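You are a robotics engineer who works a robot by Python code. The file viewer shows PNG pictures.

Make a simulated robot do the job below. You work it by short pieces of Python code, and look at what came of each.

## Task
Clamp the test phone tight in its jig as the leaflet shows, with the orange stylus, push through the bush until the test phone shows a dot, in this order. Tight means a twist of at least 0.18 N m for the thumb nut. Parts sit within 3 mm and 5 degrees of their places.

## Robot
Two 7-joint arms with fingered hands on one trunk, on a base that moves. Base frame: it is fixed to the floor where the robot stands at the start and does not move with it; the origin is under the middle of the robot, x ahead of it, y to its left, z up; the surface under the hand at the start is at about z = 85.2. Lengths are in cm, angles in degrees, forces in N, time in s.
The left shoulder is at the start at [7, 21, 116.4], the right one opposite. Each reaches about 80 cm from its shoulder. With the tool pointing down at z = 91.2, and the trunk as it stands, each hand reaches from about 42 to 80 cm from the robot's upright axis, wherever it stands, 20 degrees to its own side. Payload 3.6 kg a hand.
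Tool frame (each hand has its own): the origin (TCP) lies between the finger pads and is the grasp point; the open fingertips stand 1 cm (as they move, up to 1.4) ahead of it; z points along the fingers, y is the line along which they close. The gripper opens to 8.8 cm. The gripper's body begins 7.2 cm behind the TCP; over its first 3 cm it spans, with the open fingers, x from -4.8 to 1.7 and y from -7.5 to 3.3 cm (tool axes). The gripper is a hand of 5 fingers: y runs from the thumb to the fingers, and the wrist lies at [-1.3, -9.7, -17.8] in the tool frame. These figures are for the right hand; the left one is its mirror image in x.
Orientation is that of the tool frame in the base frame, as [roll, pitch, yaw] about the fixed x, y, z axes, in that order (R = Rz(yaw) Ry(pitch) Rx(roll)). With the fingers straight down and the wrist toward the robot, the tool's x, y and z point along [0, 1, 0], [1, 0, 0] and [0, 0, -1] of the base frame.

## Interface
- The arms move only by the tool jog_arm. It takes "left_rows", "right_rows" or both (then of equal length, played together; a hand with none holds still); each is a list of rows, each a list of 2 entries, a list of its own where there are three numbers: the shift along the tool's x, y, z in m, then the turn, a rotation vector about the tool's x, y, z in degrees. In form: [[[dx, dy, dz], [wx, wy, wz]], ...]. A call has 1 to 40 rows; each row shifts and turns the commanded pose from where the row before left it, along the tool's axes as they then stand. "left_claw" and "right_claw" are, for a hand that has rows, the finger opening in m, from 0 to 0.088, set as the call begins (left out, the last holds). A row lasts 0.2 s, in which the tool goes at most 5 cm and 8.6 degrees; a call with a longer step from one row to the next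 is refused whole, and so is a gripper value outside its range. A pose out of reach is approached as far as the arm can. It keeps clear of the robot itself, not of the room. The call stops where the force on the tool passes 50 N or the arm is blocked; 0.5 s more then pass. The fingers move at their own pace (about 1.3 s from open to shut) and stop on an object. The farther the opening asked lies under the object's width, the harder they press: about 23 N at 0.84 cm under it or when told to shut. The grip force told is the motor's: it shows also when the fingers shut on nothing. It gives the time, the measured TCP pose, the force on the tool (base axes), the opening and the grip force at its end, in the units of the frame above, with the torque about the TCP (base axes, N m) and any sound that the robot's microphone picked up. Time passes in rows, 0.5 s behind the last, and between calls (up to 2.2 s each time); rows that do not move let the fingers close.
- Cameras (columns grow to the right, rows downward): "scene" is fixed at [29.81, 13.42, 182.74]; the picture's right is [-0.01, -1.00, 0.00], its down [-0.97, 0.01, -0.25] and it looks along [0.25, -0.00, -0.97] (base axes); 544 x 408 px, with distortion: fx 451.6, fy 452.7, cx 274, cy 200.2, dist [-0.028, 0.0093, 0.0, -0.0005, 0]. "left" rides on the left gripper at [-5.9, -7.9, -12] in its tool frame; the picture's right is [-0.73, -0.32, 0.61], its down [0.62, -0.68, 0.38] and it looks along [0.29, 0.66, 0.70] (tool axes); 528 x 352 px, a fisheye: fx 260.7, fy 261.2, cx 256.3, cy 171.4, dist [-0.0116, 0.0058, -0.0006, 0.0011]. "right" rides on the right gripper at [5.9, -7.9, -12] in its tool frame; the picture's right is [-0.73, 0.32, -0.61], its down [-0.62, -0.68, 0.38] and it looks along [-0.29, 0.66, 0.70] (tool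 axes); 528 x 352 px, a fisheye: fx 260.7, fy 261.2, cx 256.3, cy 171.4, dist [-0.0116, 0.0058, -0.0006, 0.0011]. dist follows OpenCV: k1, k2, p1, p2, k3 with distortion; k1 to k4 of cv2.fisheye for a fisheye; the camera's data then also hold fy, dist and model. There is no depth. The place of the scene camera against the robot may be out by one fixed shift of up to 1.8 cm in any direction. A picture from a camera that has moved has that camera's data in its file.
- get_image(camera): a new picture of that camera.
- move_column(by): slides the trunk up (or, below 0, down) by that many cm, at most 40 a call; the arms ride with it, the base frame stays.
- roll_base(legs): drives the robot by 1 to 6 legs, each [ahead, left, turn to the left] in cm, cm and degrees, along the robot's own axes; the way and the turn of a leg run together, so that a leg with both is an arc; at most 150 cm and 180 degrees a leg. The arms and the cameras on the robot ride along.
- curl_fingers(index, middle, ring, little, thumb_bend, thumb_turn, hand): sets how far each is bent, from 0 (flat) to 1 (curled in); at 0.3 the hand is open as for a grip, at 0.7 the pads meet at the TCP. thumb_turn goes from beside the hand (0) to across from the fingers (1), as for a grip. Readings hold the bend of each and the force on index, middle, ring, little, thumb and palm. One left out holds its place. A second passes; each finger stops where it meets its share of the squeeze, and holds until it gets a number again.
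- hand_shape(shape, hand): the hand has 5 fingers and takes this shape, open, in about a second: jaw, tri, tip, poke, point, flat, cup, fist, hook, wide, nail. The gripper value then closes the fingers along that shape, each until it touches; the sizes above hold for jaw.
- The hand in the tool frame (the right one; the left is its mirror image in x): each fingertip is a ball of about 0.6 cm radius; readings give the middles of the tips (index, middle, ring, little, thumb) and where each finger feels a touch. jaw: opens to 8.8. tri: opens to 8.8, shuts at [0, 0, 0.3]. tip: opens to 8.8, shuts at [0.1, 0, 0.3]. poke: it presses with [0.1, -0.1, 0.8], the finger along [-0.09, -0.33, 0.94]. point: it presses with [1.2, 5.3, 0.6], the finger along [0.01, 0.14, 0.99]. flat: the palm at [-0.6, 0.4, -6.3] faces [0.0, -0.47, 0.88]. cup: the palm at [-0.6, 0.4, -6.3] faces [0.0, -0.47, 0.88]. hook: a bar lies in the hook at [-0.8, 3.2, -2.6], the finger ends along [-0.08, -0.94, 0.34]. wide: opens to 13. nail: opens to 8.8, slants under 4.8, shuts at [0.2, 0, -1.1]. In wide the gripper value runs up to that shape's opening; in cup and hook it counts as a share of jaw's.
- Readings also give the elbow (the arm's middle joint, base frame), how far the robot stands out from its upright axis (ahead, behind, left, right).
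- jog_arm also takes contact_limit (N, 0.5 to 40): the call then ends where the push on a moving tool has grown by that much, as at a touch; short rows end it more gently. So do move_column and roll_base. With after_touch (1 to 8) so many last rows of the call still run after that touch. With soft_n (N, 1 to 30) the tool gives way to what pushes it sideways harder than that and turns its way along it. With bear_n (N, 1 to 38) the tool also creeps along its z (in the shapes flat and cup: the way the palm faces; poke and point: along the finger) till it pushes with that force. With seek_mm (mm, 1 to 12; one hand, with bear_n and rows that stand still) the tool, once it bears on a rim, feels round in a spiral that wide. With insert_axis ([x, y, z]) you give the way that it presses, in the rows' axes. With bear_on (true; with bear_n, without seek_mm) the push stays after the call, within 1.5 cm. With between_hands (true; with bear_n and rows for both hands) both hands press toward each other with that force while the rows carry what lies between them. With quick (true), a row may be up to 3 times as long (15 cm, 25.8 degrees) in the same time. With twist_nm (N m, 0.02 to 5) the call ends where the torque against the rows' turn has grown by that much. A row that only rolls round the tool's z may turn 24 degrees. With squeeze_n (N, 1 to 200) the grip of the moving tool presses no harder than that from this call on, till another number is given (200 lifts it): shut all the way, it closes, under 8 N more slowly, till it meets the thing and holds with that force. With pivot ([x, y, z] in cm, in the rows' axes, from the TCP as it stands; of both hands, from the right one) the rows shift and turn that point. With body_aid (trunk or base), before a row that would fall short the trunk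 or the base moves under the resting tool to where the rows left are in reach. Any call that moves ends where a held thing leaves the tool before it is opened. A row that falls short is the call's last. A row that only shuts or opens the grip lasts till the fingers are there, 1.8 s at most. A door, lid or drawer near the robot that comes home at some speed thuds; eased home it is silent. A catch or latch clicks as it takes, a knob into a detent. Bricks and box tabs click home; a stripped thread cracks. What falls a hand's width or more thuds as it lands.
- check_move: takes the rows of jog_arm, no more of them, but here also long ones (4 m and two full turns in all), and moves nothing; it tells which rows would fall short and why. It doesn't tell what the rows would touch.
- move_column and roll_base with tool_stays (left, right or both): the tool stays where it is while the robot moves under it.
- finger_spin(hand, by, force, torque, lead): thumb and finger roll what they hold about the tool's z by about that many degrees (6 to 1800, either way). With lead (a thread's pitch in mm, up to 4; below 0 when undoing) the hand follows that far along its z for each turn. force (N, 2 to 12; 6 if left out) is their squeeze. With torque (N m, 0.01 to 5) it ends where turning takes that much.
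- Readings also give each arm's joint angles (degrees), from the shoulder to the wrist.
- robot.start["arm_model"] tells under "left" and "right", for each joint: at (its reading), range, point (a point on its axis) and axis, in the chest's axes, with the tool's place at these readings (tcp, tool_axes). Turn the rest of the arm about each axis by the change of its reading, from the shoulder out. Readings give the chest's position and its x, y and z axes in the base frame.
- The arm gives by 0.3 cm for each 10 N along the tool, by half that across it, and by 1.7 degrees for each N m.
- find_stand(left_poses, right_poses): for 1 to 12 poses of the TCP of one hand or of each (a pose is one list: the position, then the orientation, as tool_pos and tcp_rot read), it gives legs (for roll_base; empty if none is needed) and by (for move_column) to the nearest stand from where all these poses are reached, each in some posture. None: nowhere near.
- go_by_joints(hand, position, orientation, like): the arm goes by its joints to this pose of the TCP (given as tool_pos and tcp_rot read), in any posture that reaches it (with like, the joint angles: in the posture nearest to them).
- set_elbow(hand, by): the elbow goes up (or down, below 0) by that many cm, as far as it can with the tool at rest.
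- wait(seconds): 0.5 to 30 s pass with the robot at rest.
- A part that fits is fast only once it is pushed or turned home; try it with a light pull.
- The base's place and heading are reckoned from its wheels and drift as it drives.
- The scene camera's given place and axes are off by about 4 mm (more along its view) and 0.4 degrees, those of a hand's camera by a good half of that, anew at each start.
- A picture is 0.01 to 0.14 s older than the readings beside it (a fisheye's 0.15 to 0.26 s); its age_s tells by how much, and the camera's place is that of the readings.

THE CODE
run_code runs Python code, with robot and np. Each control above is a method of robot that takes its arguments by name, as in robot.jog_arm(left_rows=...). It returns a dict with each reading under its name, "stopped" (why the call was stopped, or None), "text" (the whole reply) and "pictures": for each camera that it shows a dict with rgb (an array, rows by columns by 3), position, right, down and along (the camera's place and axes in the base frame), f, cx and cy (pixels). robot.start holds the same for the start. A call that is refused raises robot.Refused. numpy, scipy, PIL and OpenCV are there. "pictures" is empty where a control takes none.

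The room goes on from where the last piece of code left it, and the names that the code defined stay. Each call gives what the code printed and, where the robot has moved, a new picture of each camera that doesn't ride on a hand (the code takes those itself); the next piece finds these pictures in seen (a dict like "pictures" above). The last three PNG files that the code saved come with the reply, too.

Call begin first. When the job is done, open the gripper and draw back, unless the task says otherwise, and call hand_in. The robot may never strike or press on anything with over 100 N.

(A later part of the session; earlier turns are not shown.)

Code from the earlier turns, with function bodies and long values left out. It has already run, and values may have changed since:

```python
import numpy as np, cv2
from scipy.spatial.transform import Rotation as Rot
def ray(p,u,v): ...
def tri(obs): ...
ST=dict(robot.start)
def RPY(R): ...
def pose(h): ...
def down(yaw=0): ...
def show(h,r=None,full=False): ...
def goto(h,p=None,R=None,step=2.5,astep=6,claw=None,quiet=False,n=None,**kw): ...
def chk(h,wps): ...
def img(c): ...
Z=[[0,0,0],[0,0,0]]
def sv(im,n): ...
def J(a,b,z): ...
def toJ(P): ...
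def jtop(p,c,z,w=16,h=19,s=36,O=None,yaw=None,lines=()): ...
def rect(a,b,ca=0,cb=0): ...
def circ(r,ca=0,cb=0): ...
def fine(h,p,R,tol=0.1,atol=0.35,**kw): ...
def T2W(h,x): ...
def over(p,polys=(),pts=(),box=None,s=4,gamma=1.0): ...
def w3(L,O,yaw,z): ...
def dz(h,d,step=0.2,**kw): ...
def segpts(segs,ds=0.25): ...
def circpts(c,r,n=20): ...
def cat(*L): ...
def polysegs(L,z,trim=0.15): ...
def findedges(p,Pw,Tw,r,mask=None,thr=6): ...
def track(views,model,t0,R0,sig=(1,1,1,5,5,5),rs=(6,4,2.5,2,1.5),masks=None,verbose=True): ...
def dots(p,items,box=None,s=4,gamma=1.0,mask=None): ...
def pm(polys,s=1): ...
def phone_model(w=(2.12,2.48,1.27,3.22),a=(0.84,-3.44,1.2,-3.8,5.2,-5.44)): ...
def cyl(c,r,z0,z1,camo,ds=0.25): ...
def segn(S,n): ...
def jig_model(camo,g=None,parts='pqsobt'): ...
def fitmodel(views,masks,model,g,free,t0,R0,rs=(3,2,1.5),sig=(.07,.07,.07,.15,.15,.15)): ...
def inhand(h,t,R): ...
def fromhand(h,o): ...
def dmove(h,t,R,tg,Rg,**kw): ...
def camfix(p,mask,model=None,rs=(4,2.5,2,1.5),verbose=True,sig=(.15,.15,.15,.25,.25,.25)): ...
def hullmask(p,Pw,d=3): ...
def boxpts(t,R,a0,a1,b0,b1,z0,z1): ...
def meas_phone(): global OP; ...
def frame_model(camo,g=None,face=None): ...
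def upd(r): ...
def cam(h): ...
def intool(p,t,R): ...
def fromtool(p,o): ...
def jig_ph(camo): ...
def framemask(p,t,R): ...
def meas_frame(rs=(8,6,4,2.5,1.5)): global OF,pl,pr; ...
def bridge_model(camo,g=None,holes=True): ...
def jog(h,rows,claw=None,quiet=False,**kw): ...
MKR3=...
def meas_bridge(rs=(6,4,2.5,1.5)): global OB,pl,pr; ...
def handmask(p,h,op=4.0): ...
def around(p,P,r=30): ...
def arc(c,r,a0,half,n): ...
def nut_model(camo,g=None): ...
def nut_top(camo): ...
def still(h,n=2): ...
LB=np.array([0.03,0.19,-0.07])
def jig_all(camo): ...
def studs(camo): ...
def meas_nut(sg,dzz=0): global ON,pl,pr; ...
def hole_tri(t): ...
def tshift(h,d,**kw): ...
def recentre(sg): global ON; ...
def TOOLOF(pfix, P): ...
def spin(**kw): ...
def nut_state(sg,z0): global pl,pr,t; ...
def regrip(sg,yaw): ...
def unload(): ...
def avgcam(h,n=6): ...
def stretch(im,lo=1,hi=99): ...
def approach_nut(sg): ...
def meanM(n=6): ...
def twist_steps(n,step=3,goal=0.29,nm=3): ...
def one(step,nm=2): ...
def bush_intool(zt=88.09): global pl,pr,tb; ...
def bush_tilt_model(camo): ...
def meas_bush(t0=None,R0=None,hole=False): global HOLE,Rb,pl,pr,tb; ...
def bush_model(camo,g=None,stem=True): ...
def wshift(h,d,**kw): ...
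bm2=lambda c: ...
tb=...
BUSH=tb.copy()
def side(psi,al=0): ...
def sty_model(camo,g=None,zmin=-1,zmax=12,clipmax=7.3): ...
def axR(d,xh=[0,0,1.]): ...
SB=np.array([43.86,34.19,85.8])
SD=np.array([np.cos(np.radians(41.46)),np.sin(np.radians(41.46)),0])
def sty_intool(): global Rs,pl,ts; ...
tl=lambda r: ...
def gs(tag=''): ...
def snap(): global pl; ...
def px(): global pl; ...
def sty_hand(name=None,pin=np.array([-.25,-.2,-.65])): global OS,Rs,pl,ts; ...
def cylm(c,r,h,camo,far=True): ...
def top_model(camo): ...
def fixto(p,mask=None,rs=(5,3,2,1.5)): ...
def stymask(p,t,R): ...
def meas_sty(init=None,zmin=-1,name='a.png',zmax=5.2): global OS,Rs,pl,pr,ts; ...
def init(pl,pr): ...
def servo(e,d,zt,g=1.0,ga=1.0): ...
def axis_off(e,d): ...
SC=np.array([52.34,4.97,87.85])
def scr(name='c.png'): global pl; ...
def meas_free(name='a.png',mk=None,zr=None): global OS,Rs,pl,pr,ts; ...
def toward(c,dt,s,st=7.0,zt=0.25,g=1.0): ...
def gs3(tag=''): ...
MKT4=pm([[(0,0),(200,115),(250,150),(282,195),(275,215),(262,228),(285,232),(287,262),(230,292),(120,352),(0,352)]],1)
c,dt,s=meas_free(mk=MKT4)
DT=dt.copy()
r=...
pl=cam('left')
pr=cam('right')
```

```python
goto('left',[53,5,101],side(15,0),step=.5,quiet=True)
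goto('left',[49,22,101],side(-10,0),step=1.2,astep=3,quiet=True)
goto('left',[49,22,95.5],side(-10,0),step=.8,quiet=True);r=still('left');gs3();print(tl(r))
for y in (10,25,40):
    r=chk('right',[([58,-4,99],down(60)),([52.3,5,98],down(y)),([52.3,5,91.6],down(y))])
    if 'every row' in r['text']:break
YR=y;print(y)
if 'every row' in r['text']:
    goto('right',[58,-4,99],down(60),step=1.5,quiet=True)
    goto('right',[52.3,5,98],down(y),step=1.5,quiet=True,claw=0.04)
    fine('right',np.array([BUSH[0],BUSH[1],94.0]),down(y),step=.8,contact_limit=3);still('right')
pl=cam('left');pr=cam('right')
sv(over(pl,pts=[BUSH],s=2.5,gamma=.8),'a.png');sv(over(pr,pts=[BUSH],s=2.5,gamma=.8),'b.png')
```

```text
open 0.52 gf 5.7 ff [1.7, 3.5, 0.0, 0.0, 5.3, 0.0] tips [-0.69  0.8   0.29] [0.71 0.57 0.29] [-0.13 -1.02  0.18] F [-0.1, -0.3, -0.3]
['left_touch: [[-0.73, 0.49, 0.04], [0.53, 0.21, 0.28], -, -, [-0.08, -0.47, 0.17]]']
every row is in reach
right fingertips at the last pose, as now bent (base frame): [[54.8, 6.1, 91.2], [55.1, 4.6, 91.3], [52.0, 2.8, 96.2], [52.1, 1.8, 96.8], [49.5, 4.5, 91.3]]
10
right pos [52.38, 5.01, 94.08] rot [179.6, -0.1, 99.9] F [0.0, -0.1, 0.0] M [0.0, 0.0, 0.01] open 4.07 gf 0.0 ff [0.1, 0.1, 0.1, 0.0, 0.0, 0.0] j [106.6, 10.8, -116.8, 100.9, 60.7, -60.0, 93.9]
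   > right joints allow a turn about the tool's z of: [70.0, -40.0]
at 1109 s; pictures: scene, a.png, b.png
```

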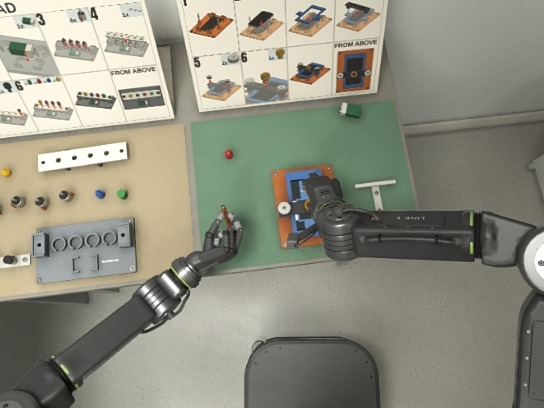

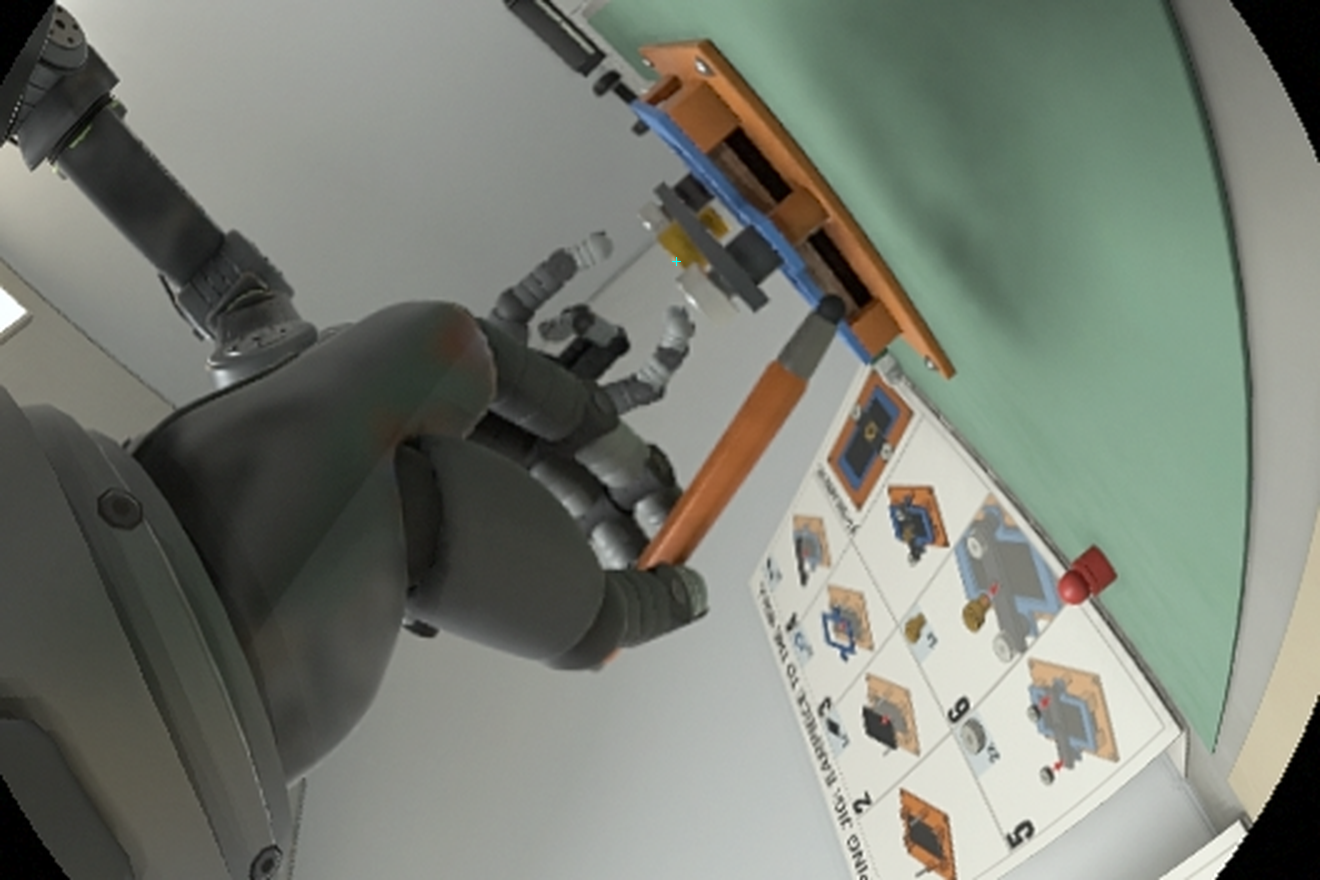

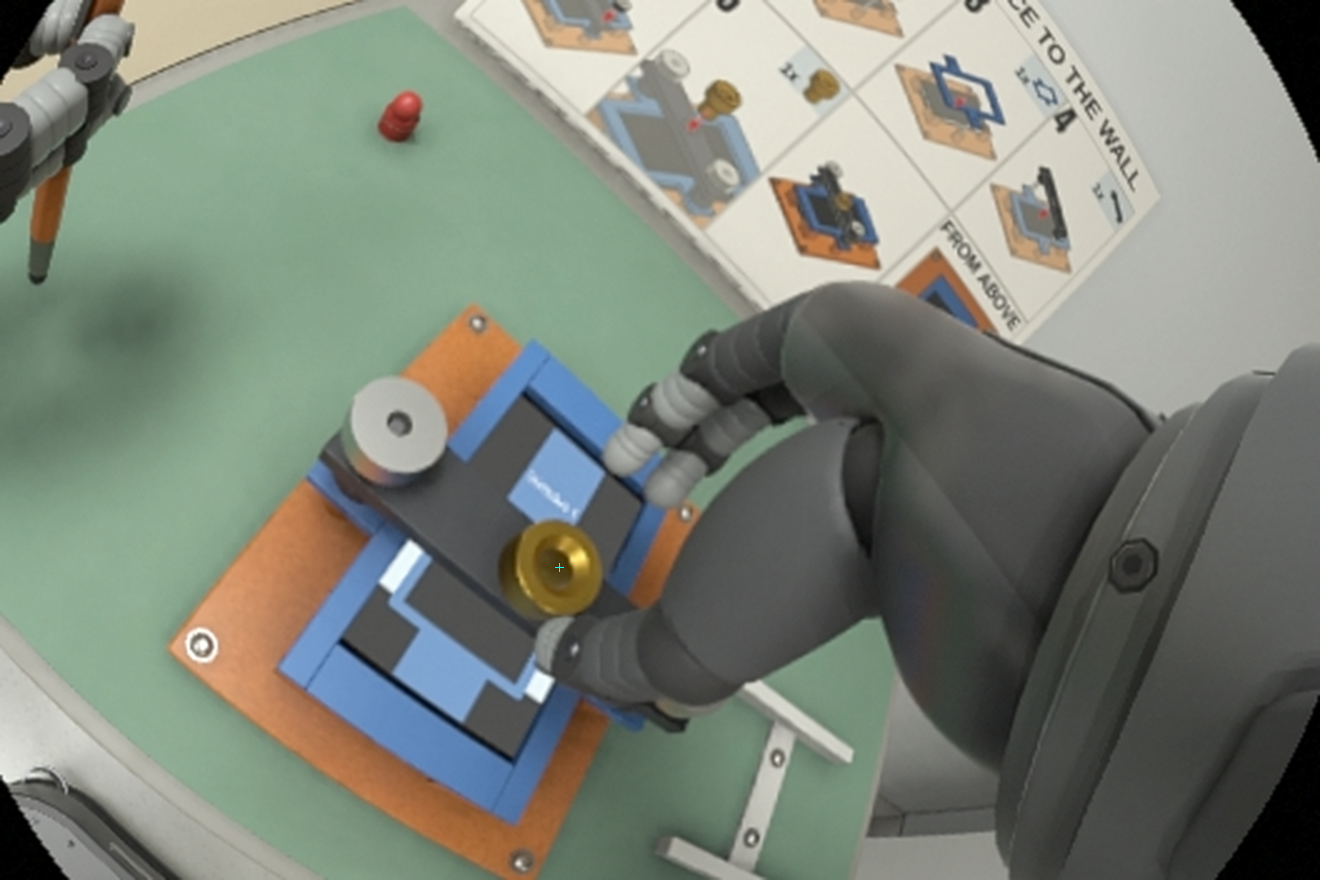

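```python
b=tri([(pl,830/2.5-.5,308/2.5-.5),(pr,38/2.5-.5,276/2.5-.5)]);print(b)
tp,Rt=pl['tool'];print(Rt.T@(b[0]-tp)-LB)
def inhand_from(pl,u,v,pin=np.array([0,-.14,.18]),L=6.93):
    o,dv=ray(pl,u,v);tp,Rt=pl['tool'];o=Rt.T@(o-tp)-LB;dv=Rt.T@dv
    # point of the ray in the plane y = pin y (the pinch keeps the stylus in that plane)
    k=(pin[1]-o[1])/dv[1];B=o+k*dv;d=pin-B;return B,d/np.linalg.norm(d),np.linalg.norm(d)
print(inhand_from(pl,830/2.5-.5,308/2.5-.5))
print(inhand_from(pl,870/2.5-.5,337/2.5-.5))
```

```text
(array([47.12, 21.31, 88.84]), [0.1, 0.1])
[-6.57  0.94 -1.68]
(array([-6.54, -0.14, -3.06]), array([ 0.9 , -0.  ,  0.44]), np.float64(7.298313561318397))
(array([-6.83, -0.14, -1.63]), array([ 0.97, -0.  ,  0.26]), np.float64(7.068502180026005))
at 1109 s; pictures: none, as the robot has not moved
```

```python
def Rlay(d):
    d=np.array(d)/np.linalg.norm(d);y=np.array([0,1.,0]);e2=y-d*(y@d);e2/=np.linalg.norm(e2)
    f2=np.array([SD[1],-SD[0],0]);return np.stack([SD,f2,np.cross(SD,f2)],1)@np.stack([d,e2,np.cross(d,e2)],1).T
PIN=np.array([0,-.14,.18]);dd=PIN-np.array([-6.57,0.94,-1.68]);RL=Rlay(dd);print(RPY(RL))
GL=SB+6.9*SD+[0.1,-0.4,0]
Rm=Rot.from_matrix(RL)*Rot.from_rotvec((Rot.from_matrix(RL).inv()*Rot.from_matrix(pose('left')[1])).as_rotvec()*.5)
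r=chk('left',[([49.5,26,93.5],Rm.as_matrix()),([49.5,32,89.5],RL),(GL+[0,0,2.5],RL),(GL+[0,0,.3],RL)])
if 'every row' in r['text']:
    goto('left',[49.5,26,93.5],Rm.as_matrix(),step=1,astep=4,quiet=True);gs3()
    goto('left',[49.5,32,89.5],RL,step=1,astep=4,quiet=True);gs3()
    goto('left',GL+[0,-1.0,2.8],RL,step=1,quiet=True);r=still('left');gs3();print(tl(r))
    pl=cam('left');ps=img('scene')
    sv(over(pl,pts=[SB,SB+10.5*SD],box=(160,60,440,340),s=5,gamma=.7),'a.png');sv(over(ps,box=(90,170,230,290),s=8),'b.png')
```

```text
[180.   -15.81  32.47]
every row is in reach
left fingertips at the last pose, as now bent (base frame): [[49.2, 37.4, 85.8], [50.2, 38.3, 86.2], [49.5, 39.0, 92.1], [50.1, 39.5, 92.8], [48.8, 39.3, 86.0]]
 open 0.43 gf 6.2 ff [1.3, 3.5, 0.0, 0.1, 4.9, 0.0] tips [-0.69  0.8   0.29] [0.71 0.57 0.29] [-0.01 -1.04  0.21] F [-0.2, 0.3, 0.0]
 open 0.37 gf 5.9 ff [1.4, 3.6, 0.1, 0.0, 5.0, 0.0] tips [-0.69  0.8   0.29] [0.71 0.57 0.29] [-0.01 -1.04  0.21] F [-0.3, -0.3, -0.9]
 open 0.37 gf 5.8 ff [1.4, 3.6, 0.0, 0.1, 5.1, 0.1] tips [-0.69  0.8   0.29] [0.71 0.57 0.29] [-0.01 -1.04  0.21] F [-0.9, 0.1, -0.3]
['left_touch: [[-0.73, 0.46, -0.05], [0.62, 0.2, 0.33], -, -, [0.14, -0.55, 0.23]]']
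at 1117 s; pictures: scene, a.png, b.png
```

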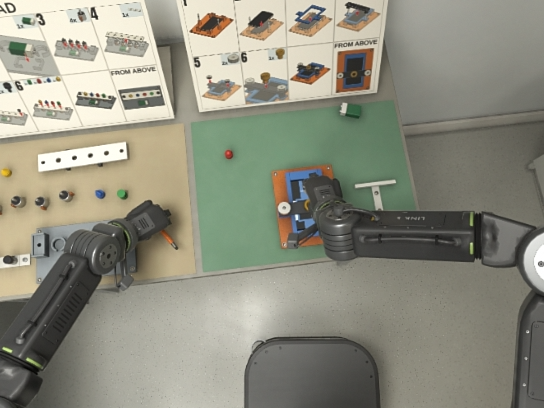

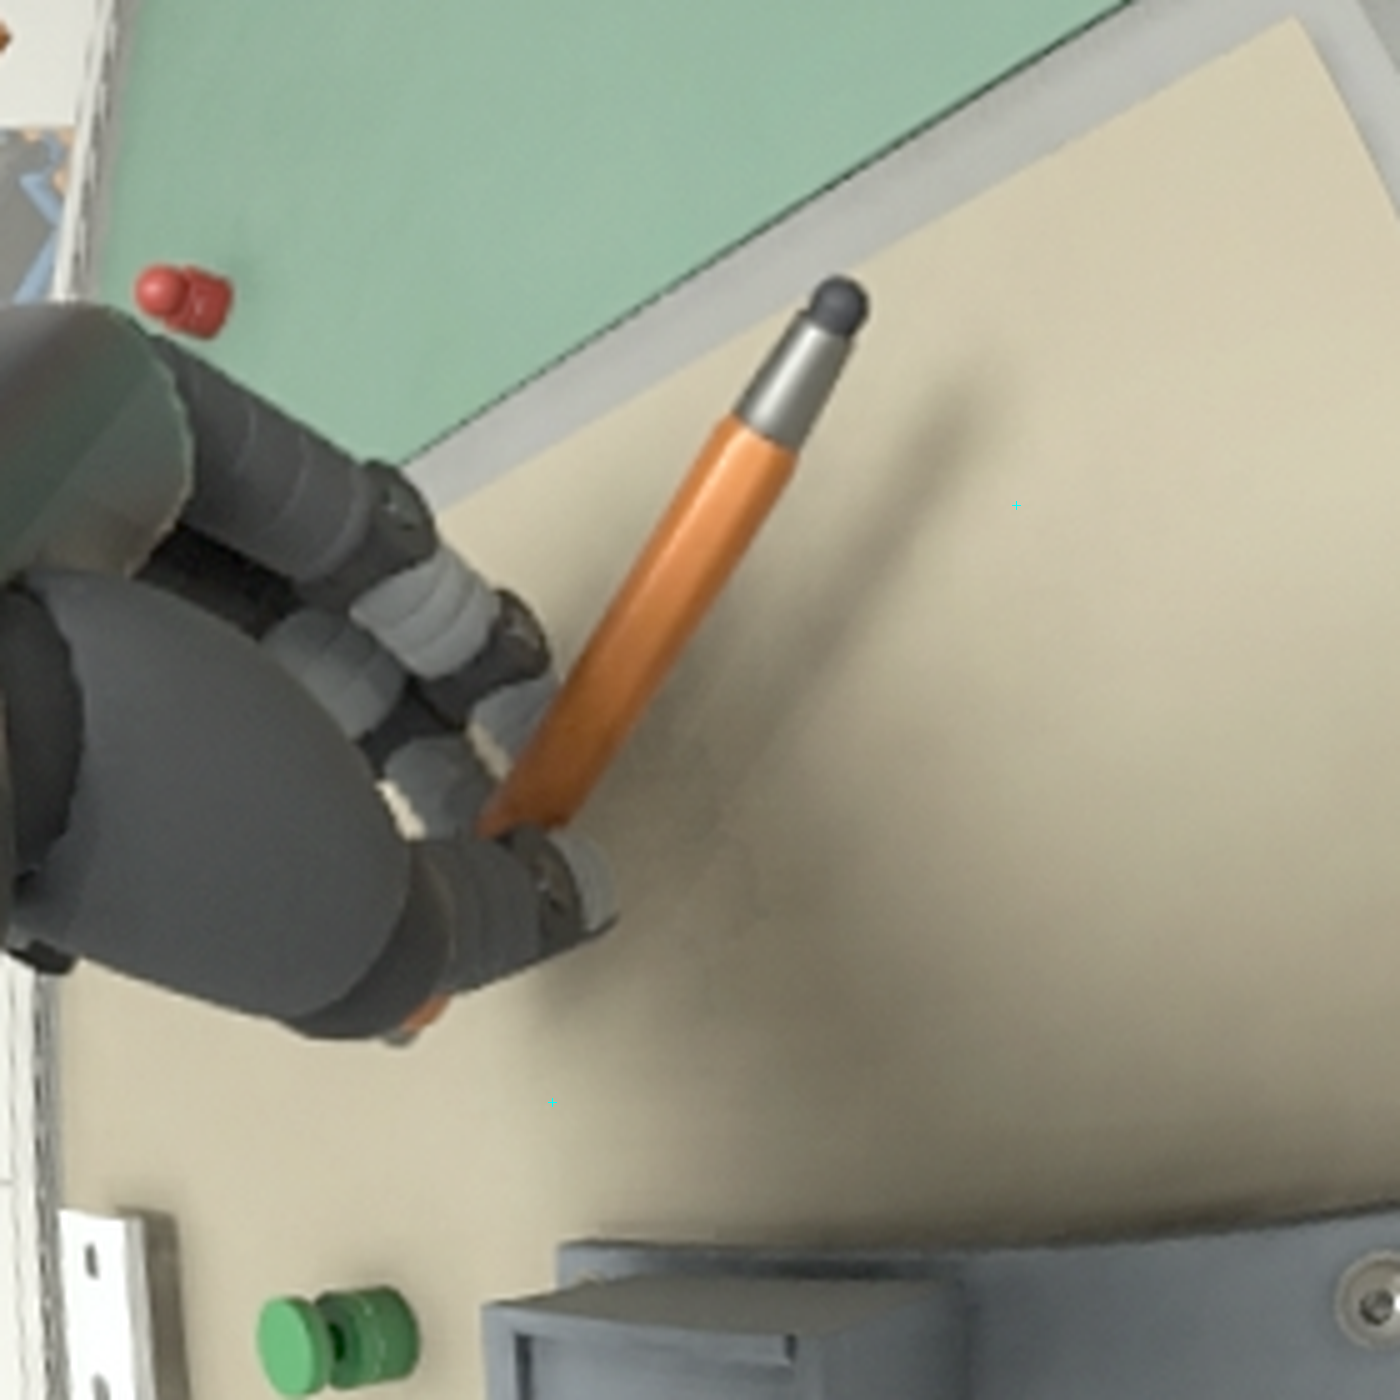

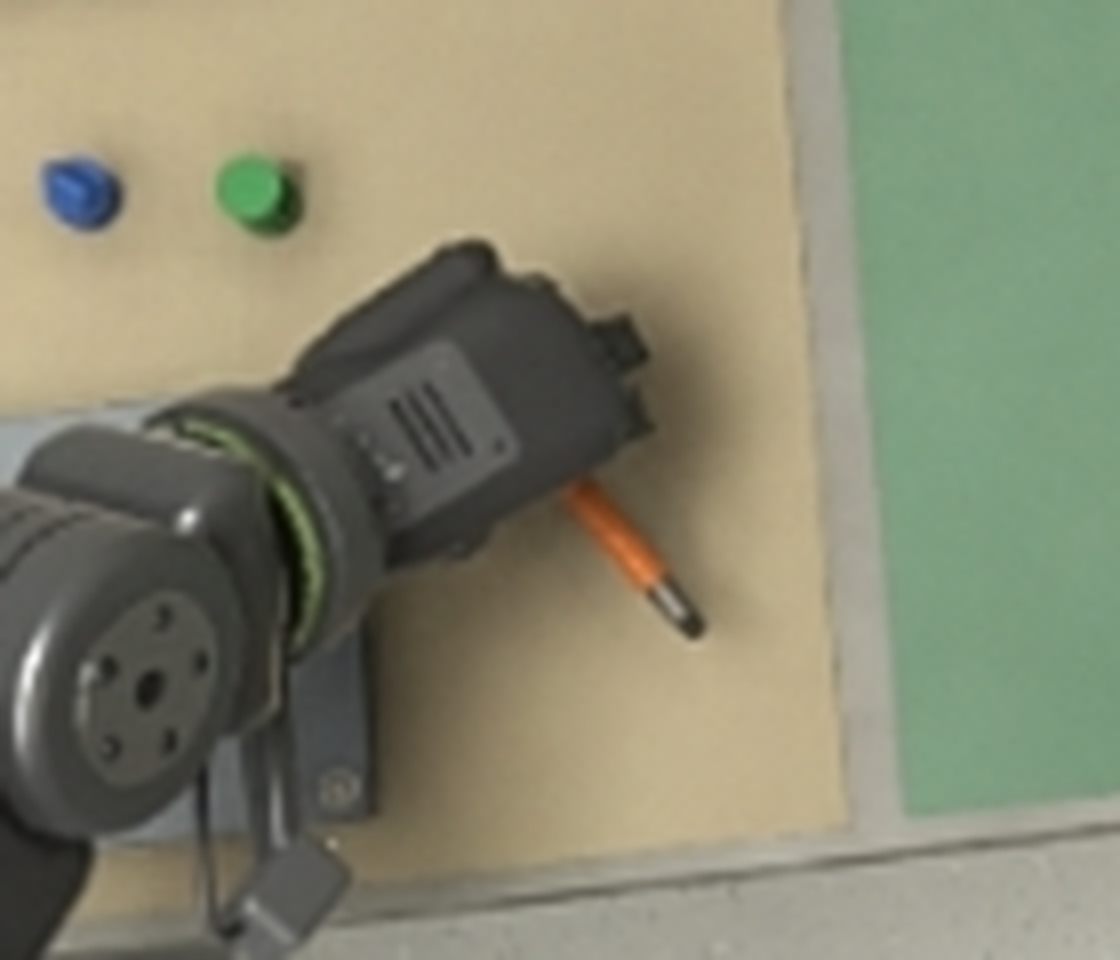

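```python
goto('left',GL+[0,-0.1,1.5],RL,step=.4,quiet=True,contact_limit=2.5)
r=dz('left',-1.5,0.1,contact_limit=2);gs3();print(tl(r))
pl=cam('left');sv(over(pl,pts=[SB,SB+10.5*SD],box=(160,60,440,340),s=5,gamma=.7),'a.png')
if pose('left')[0][2]<86.9:
    r=jog('left',[Z]*4,claw=0.013);r=jog('left',[Z]*4,claw=0.021)
    r=dz('left',3,0.3,quiet=True);r=still('left');gs3()
    pl=cam('left');sv(over(pl,pts=[SB,SB+10.5*SD],box=(160,60,440,340),s=5,gamma=.7),'b.png')
```

```text
left pos [49.13, 38.22, 86.32] rot [-179.9, -15.7, 32.5] F [0.0, 0.3, 0.2] M [-0.01, 0.01, -0.01] open 0.37 gf 6.1 ff [2.3, 3.6, 0.0, 0.0, 5.1, 0.0] j [99.6, 80.8, -122.6, 101.1, 108.6, -30.2, -57.5] STOPPED: stopped in row 11 (left hand): the force on the tool changed by as much as was asked; the commanded pose now lies on the row's line, as far along as the tool got
   > left joints allow a turn about the tool's z of: [160.0, -10.0]
   > stopped in row 11 (left hand): the force on the tool changed by as much as was asked; the commanded pose now lies on the row's line, as far along as the tool got
 open 0.37 gf 6.1 ff [2.3, 3.6, 0.0, 0.0, 5.1, 0.0] tips [-0.69  0.8   0.29] [0.71 0.57 0.29] [-0.01 -1.04  0.21] F [0.0, 0.3, 0.2]
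['left_touch: [[-0.9, 0.59, 0.31], [0.64, 0.22, 0.33], -, -, [0.16, -0.63, 0.18]]']
left pos [49.13, 38.22, 86.32] rot [-180.0, -15.8, 32.5] F [0.0, 0.4, 0.2] M [0.02, -0.02, -0.01] open 1.13 gf 0.1 ff [0.6, 0.1, 0.1, 0.0, 0.1, 0.1] j [99.6, 80.8, -122.6, 101.1, 108.6, -30.2, -57.5]
   > left joints allow a turn about the tool's z of: [160.0, -10.0]
left pos [49.1, 38.17, 86.43] rot [179.9, -15.8, 32.5] F [0.3, 0.3, 1.4] M [-0.03, -0.02, 0.0] open 1.98 gf 0.0 ff [1.9, 0.0, 0.0, 0.1, 0.1, 0.0] j [99.6, 80.8, -122.6, 101.2, 108.8, -30.3, -57.6]
   > left joints allow a turn about the tool's z of: [160.0, -10.0]
 open 2.0 gf 0.1 ff [0.0, 0.0, 0.0, 0.0, 0.0, 0.0] tips [-0.75  1.57  0.31] [0.73 1.58 0.19] [-0.02 -1.79  0.32] F [-0.5, -0.7, -0.5]
at 1127 s; pictures: scene, a.png, b.png
```

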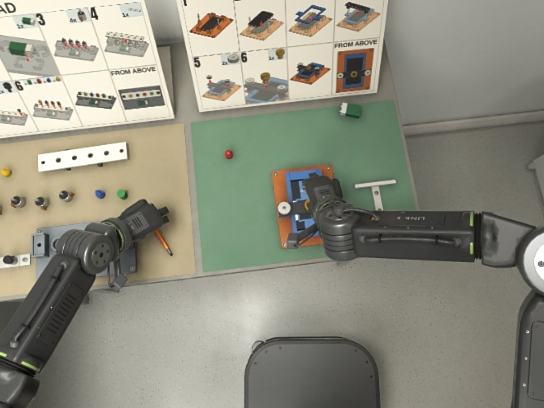

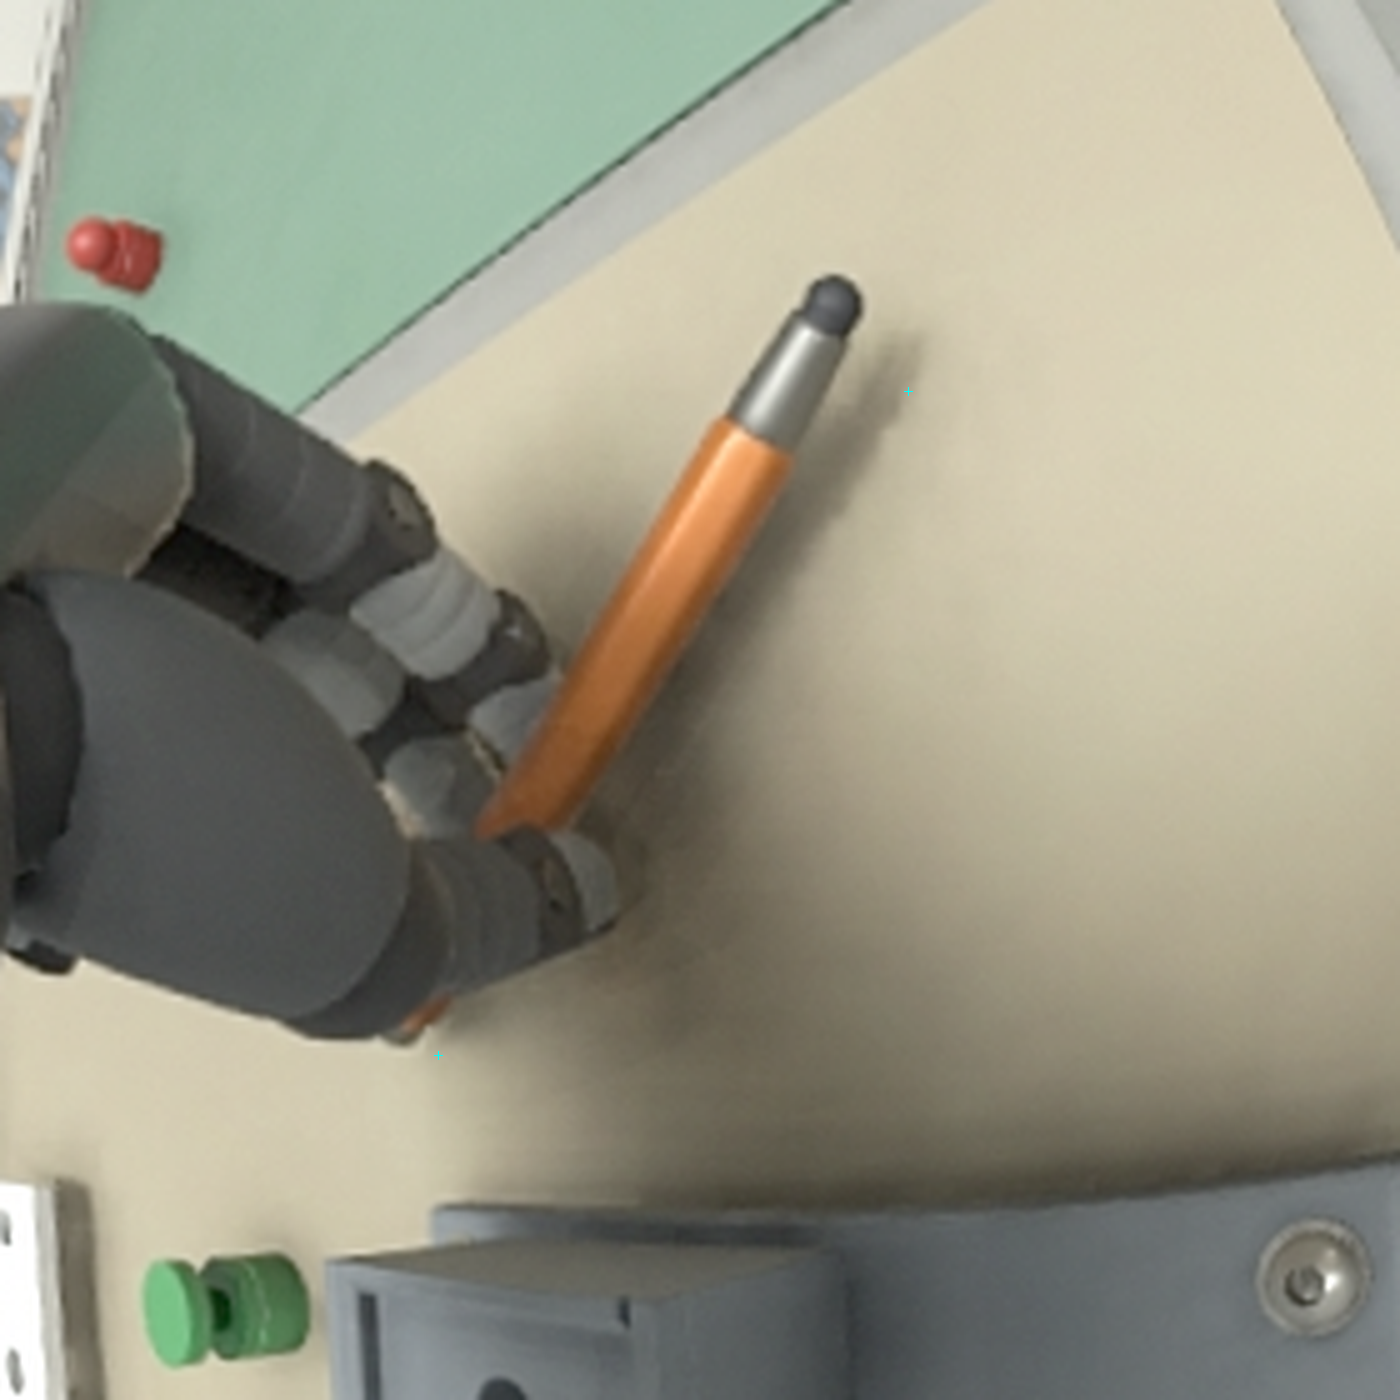

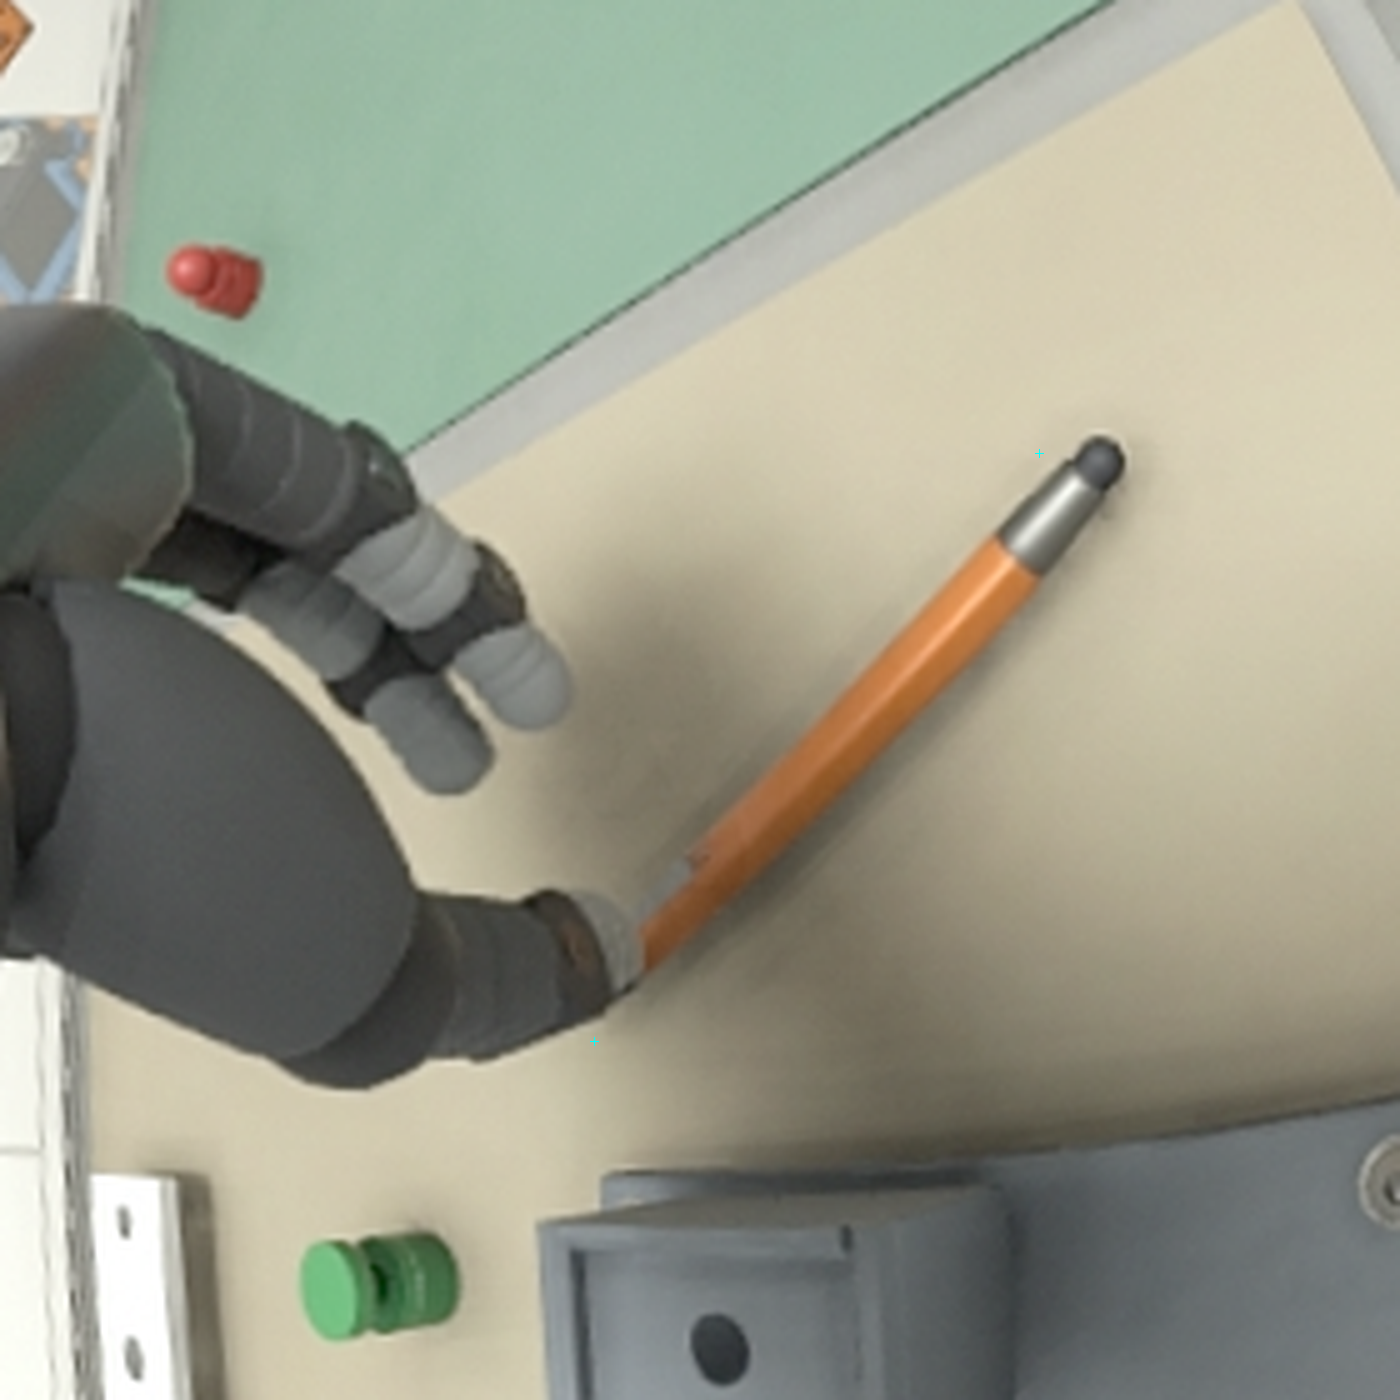

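```python
dz('left',4,0.8,quiet=True)
goto('left',[51,26,96],side(20,50),step=1.5,astep=5,quiet=True)
goto('left',[50,18,97],side(5,0),step=1.5,astep=5,quiet=True);still('left')
MKRT=MKR3
def bush_r():
    global pr,tb
    pr=cam('right')
    tb,_=track([pr],bm2,BUSH,np.eye(3),sig=(.3,.3,.02,.01,.01,.01),masks=[MKR3],rs=(4,3,2,1.5),verbose=False)
    x=intool(pr,tb,np.eye(3))[0];print('bush',tb,'in right tool',x);return x
x=bush_r()
tshift('right',[x[0],x[1],0],quiet=True)
r=dz('right',-(x[2]+0.2),0.15,contact_limit=2,quiet=True);still('right')
for i in range(2):
    x=bush_r()
    if np.hypot(x[0],x[1])<0.12:break
    tshift('right',[x[0]*.7,x[1]*.7,0],quiet=True);still('right')
x=bush_r();pl=cam('left');print(ST['right_fingertips'])
sv(dots(pr,[(bm2,tb,np.eye(3))],box=around(pr,tb,60),s=8,gamma=.7),'a.png');sv(over(pl,box=around(pl,BUSH,50),s=10,gamma=.7),'b.png')
```

```text
bush [52.43  4.98 91.85] in right tool [0.12 0.02 2.29]
bush [52.36  4.96 91.85] in right tool [ 0.01 -0.09 -0.3 ]
bush [52.36  4.96 91.85] in right tool [ 0.01 -0.09 -0.3 ]
[[0.71, 2.61, 0.29], [-0.78, 2.61, 0.32], [-2.05, -0.6, -4.61], [-3.11, -0.7, -5.18], [0.03, -2.73, 0.24]]
at 1139 s; pictures: scene, a.png, b.png
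```

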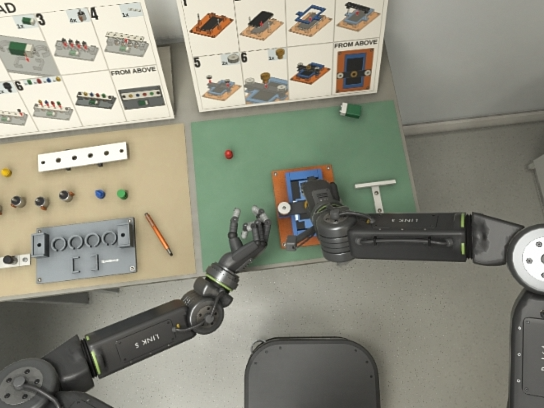

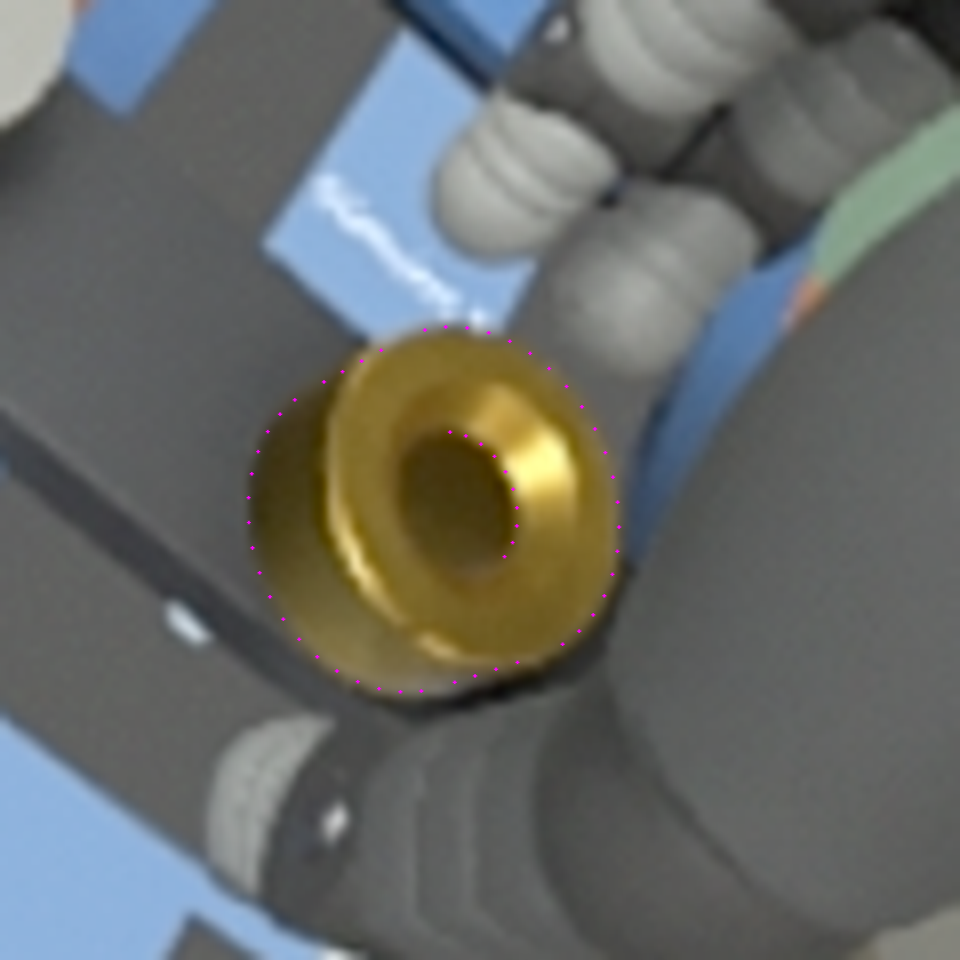

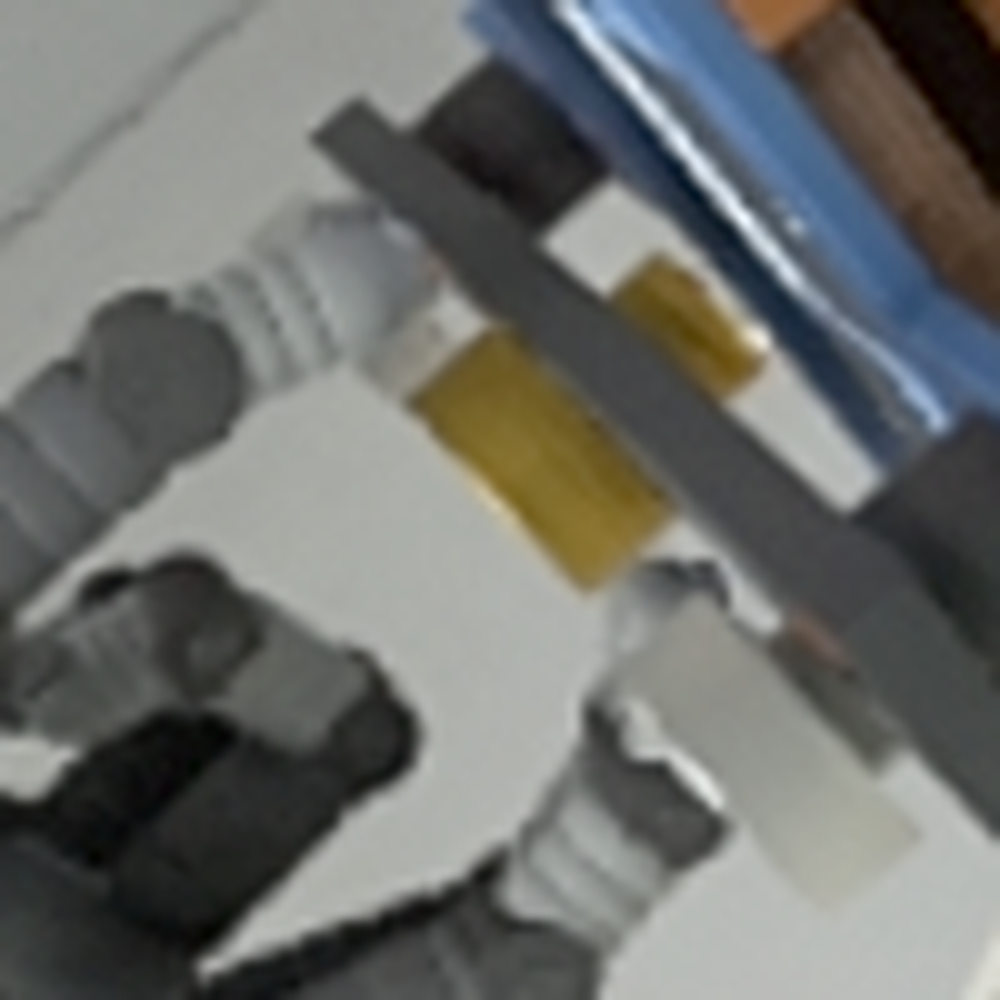

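```python
def gr(tag=''):
    print(tag,'z',ST['right_tool_pos'][2],'open',ST['right_opening'],'gf',ST['right_gripper_force'],'ff',ST['right_finger forces'],'F',ST['right_contact_force'],'mean',ST['right_mean force'])
ims=[]
def shot():
    p=cam('left');ims.append(over(p,box=bx,s=9,gamma=.7))
bx=around(pl,BUSH-[0,0,1],28)
tshift('right',[0,0,-.1],quiet=True);still('right',4);gr('free');shot()
jog('right',[Z]*3,claw=0.031,quiet=True)
r=jog('right',[Z]*7,claw=0.0,squeeze_n=4);gr('grip');print(tl(r));still('right',4);gr('grip');shot()
r=dz('right',0.25,0.04,contact_limit=1.2);still('right',4);gr('pull');shot()
sv(np.hstack(ims),'a.png')
```

```text
free z 91.39 open 4.07 gf 0.1 ff [0.0, 0.0, 0.0, 0.1, 0.0, 0.1] F [-1.0, 0.4, -0.6] mean [0.22, -0.11, -0.21]
right pos [52.5, 5.25, 91.38] rot [179.6, -0.1, 100.0] F [0.3, 0.2, 0.1] M [-0.01, 0.02, -0.01] open 1.97 gf 4.3 ff [2.2, 2.5, 0.0, 0.1, 4.5, 0.0] j [103.2, 10.4, -116.5, 99.8, 57.5, -60.5, 94.5]
   > right joints allow a turn about the tool's z of: [70.0, -40.0]
grip z 91.38 open 1.97 gf 4.3 ff [2.2, 2.5, 0.0, 0.1, 4.5, 0.0] F [0.3, 0.2, 0.1] mean [-0.06, -0.04, 0.02]
['right_touch: [[0.52, 1.09, 0.32], [-0.5, 1.25, 0.27], -, -, [0.06, -1.22, 0.35]]']
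grip z 91.38 open 1.97 gf 3.8 ff [2.2, 2.5, 0.2, 0.0, 4.5, 0.0] F [0.6, -0.4, 0.1] mean [0.09, 0.23, -0.22]
right pos [52.35, 5.18, 91.81] rot [179.6, -0.1, 100.0] F [0.3, 0.1, 0.3] M [-0.03, -0.04, 0.01] open 1.85 gf 3.9 ff [0.9, 1.4, 0.1, 0.0, 2.1, 0.0] j [103.5, 10.7, -116.3, 100.2, 57.6, -60.7, 94.4]
   > right joints allow a turn about the tool's z of: [70.0, -40.0]
pull z 91.82 open 1.8 gf 4.3 ff [0.9, 1.5, 0.0, 0.1, 2.4, 0.0] F [0.7, 0.8, -0.7] mean [-0.01, -0.18, -0.6]
at 1148 s; pictures: scene, a.png
```

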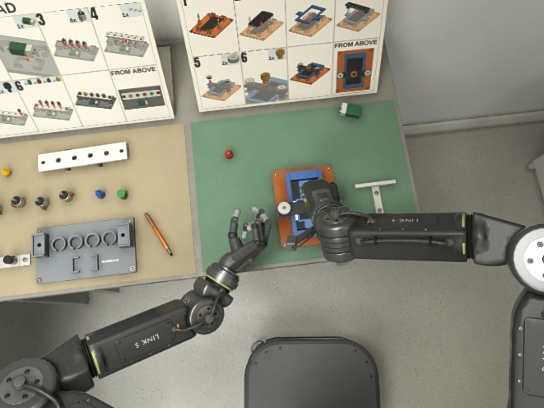

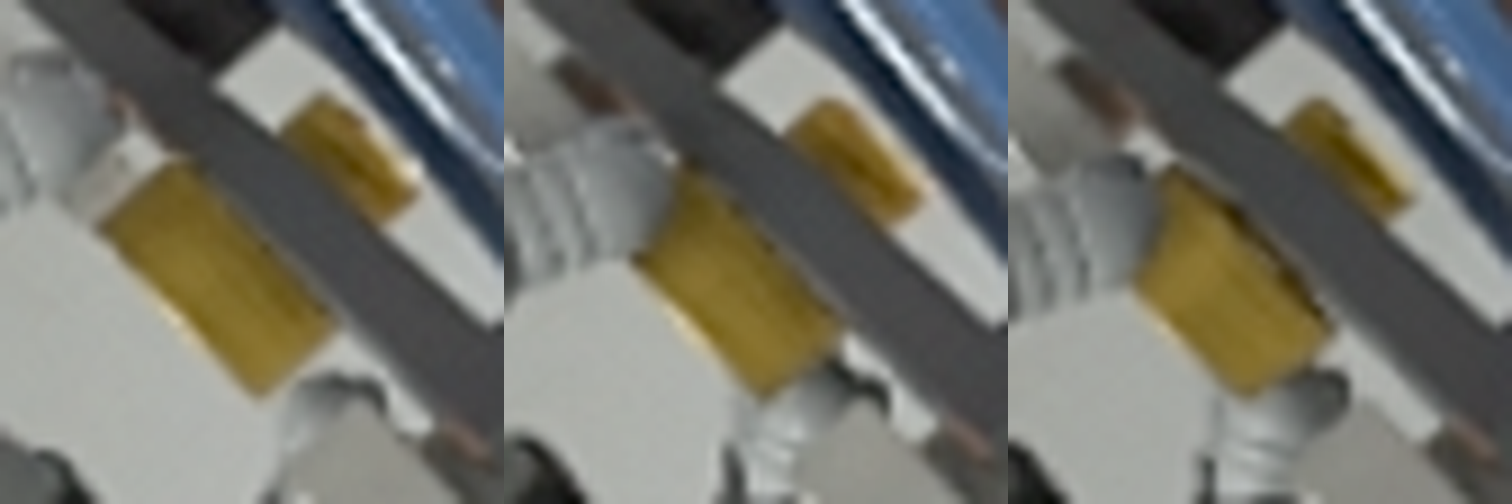

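```python
ims=[]
r=dz('right',-0.6,0.05,contact_limit=2.5);r=still('right',4);gr('push');shot()
r=still('right',5);gr('push');shot()
sv(np.hstack(ims),'a.png')
```

```text
right pos [52.48, 5.03, 91.52] rot [179.6, -0.1, 99.9] F [-1.0, 0.4, 0.3] M [0.0, 0.01, -0.01] open 1.8 gf 4.1 ff [1.1, 1.3, 0.1, 0.1, 2.5, 0.0] j [103.1, 10.5, -116.3, 99.8, 57.4, -60.7, 94.3] STOPPED: stopped in row 10 (right hand): the force on the tool changed by as much as was asked; the commanded pose now lies on the row's line, as far along as the tool got
   > right joints allow a turn about the tool's z of: [70.0, -40.0]
   > stopped in row 10 (right hand): the force on the tool changed by as much as was asked; the commanded pose now lies on the row's line, as far along as the tool got
push z 91.52 open 1.84 gf 2.6 ff [0.6, 1.3, 0.1, 0.0, 2.2, 0.0] F [-0.1, 0.4, -0.2] mean [-0.28, 0.23, 0.12]
push z 91.52 open 1.84 gf 3.1 ff [0.8, 1.4, 0.1, 0.0, 1.9, 0.0] F [-0.5, -0.1, -0.3] mean [-0.02, 0.25, -0.07]
at 1152 s; pictures: scene, a.png
```

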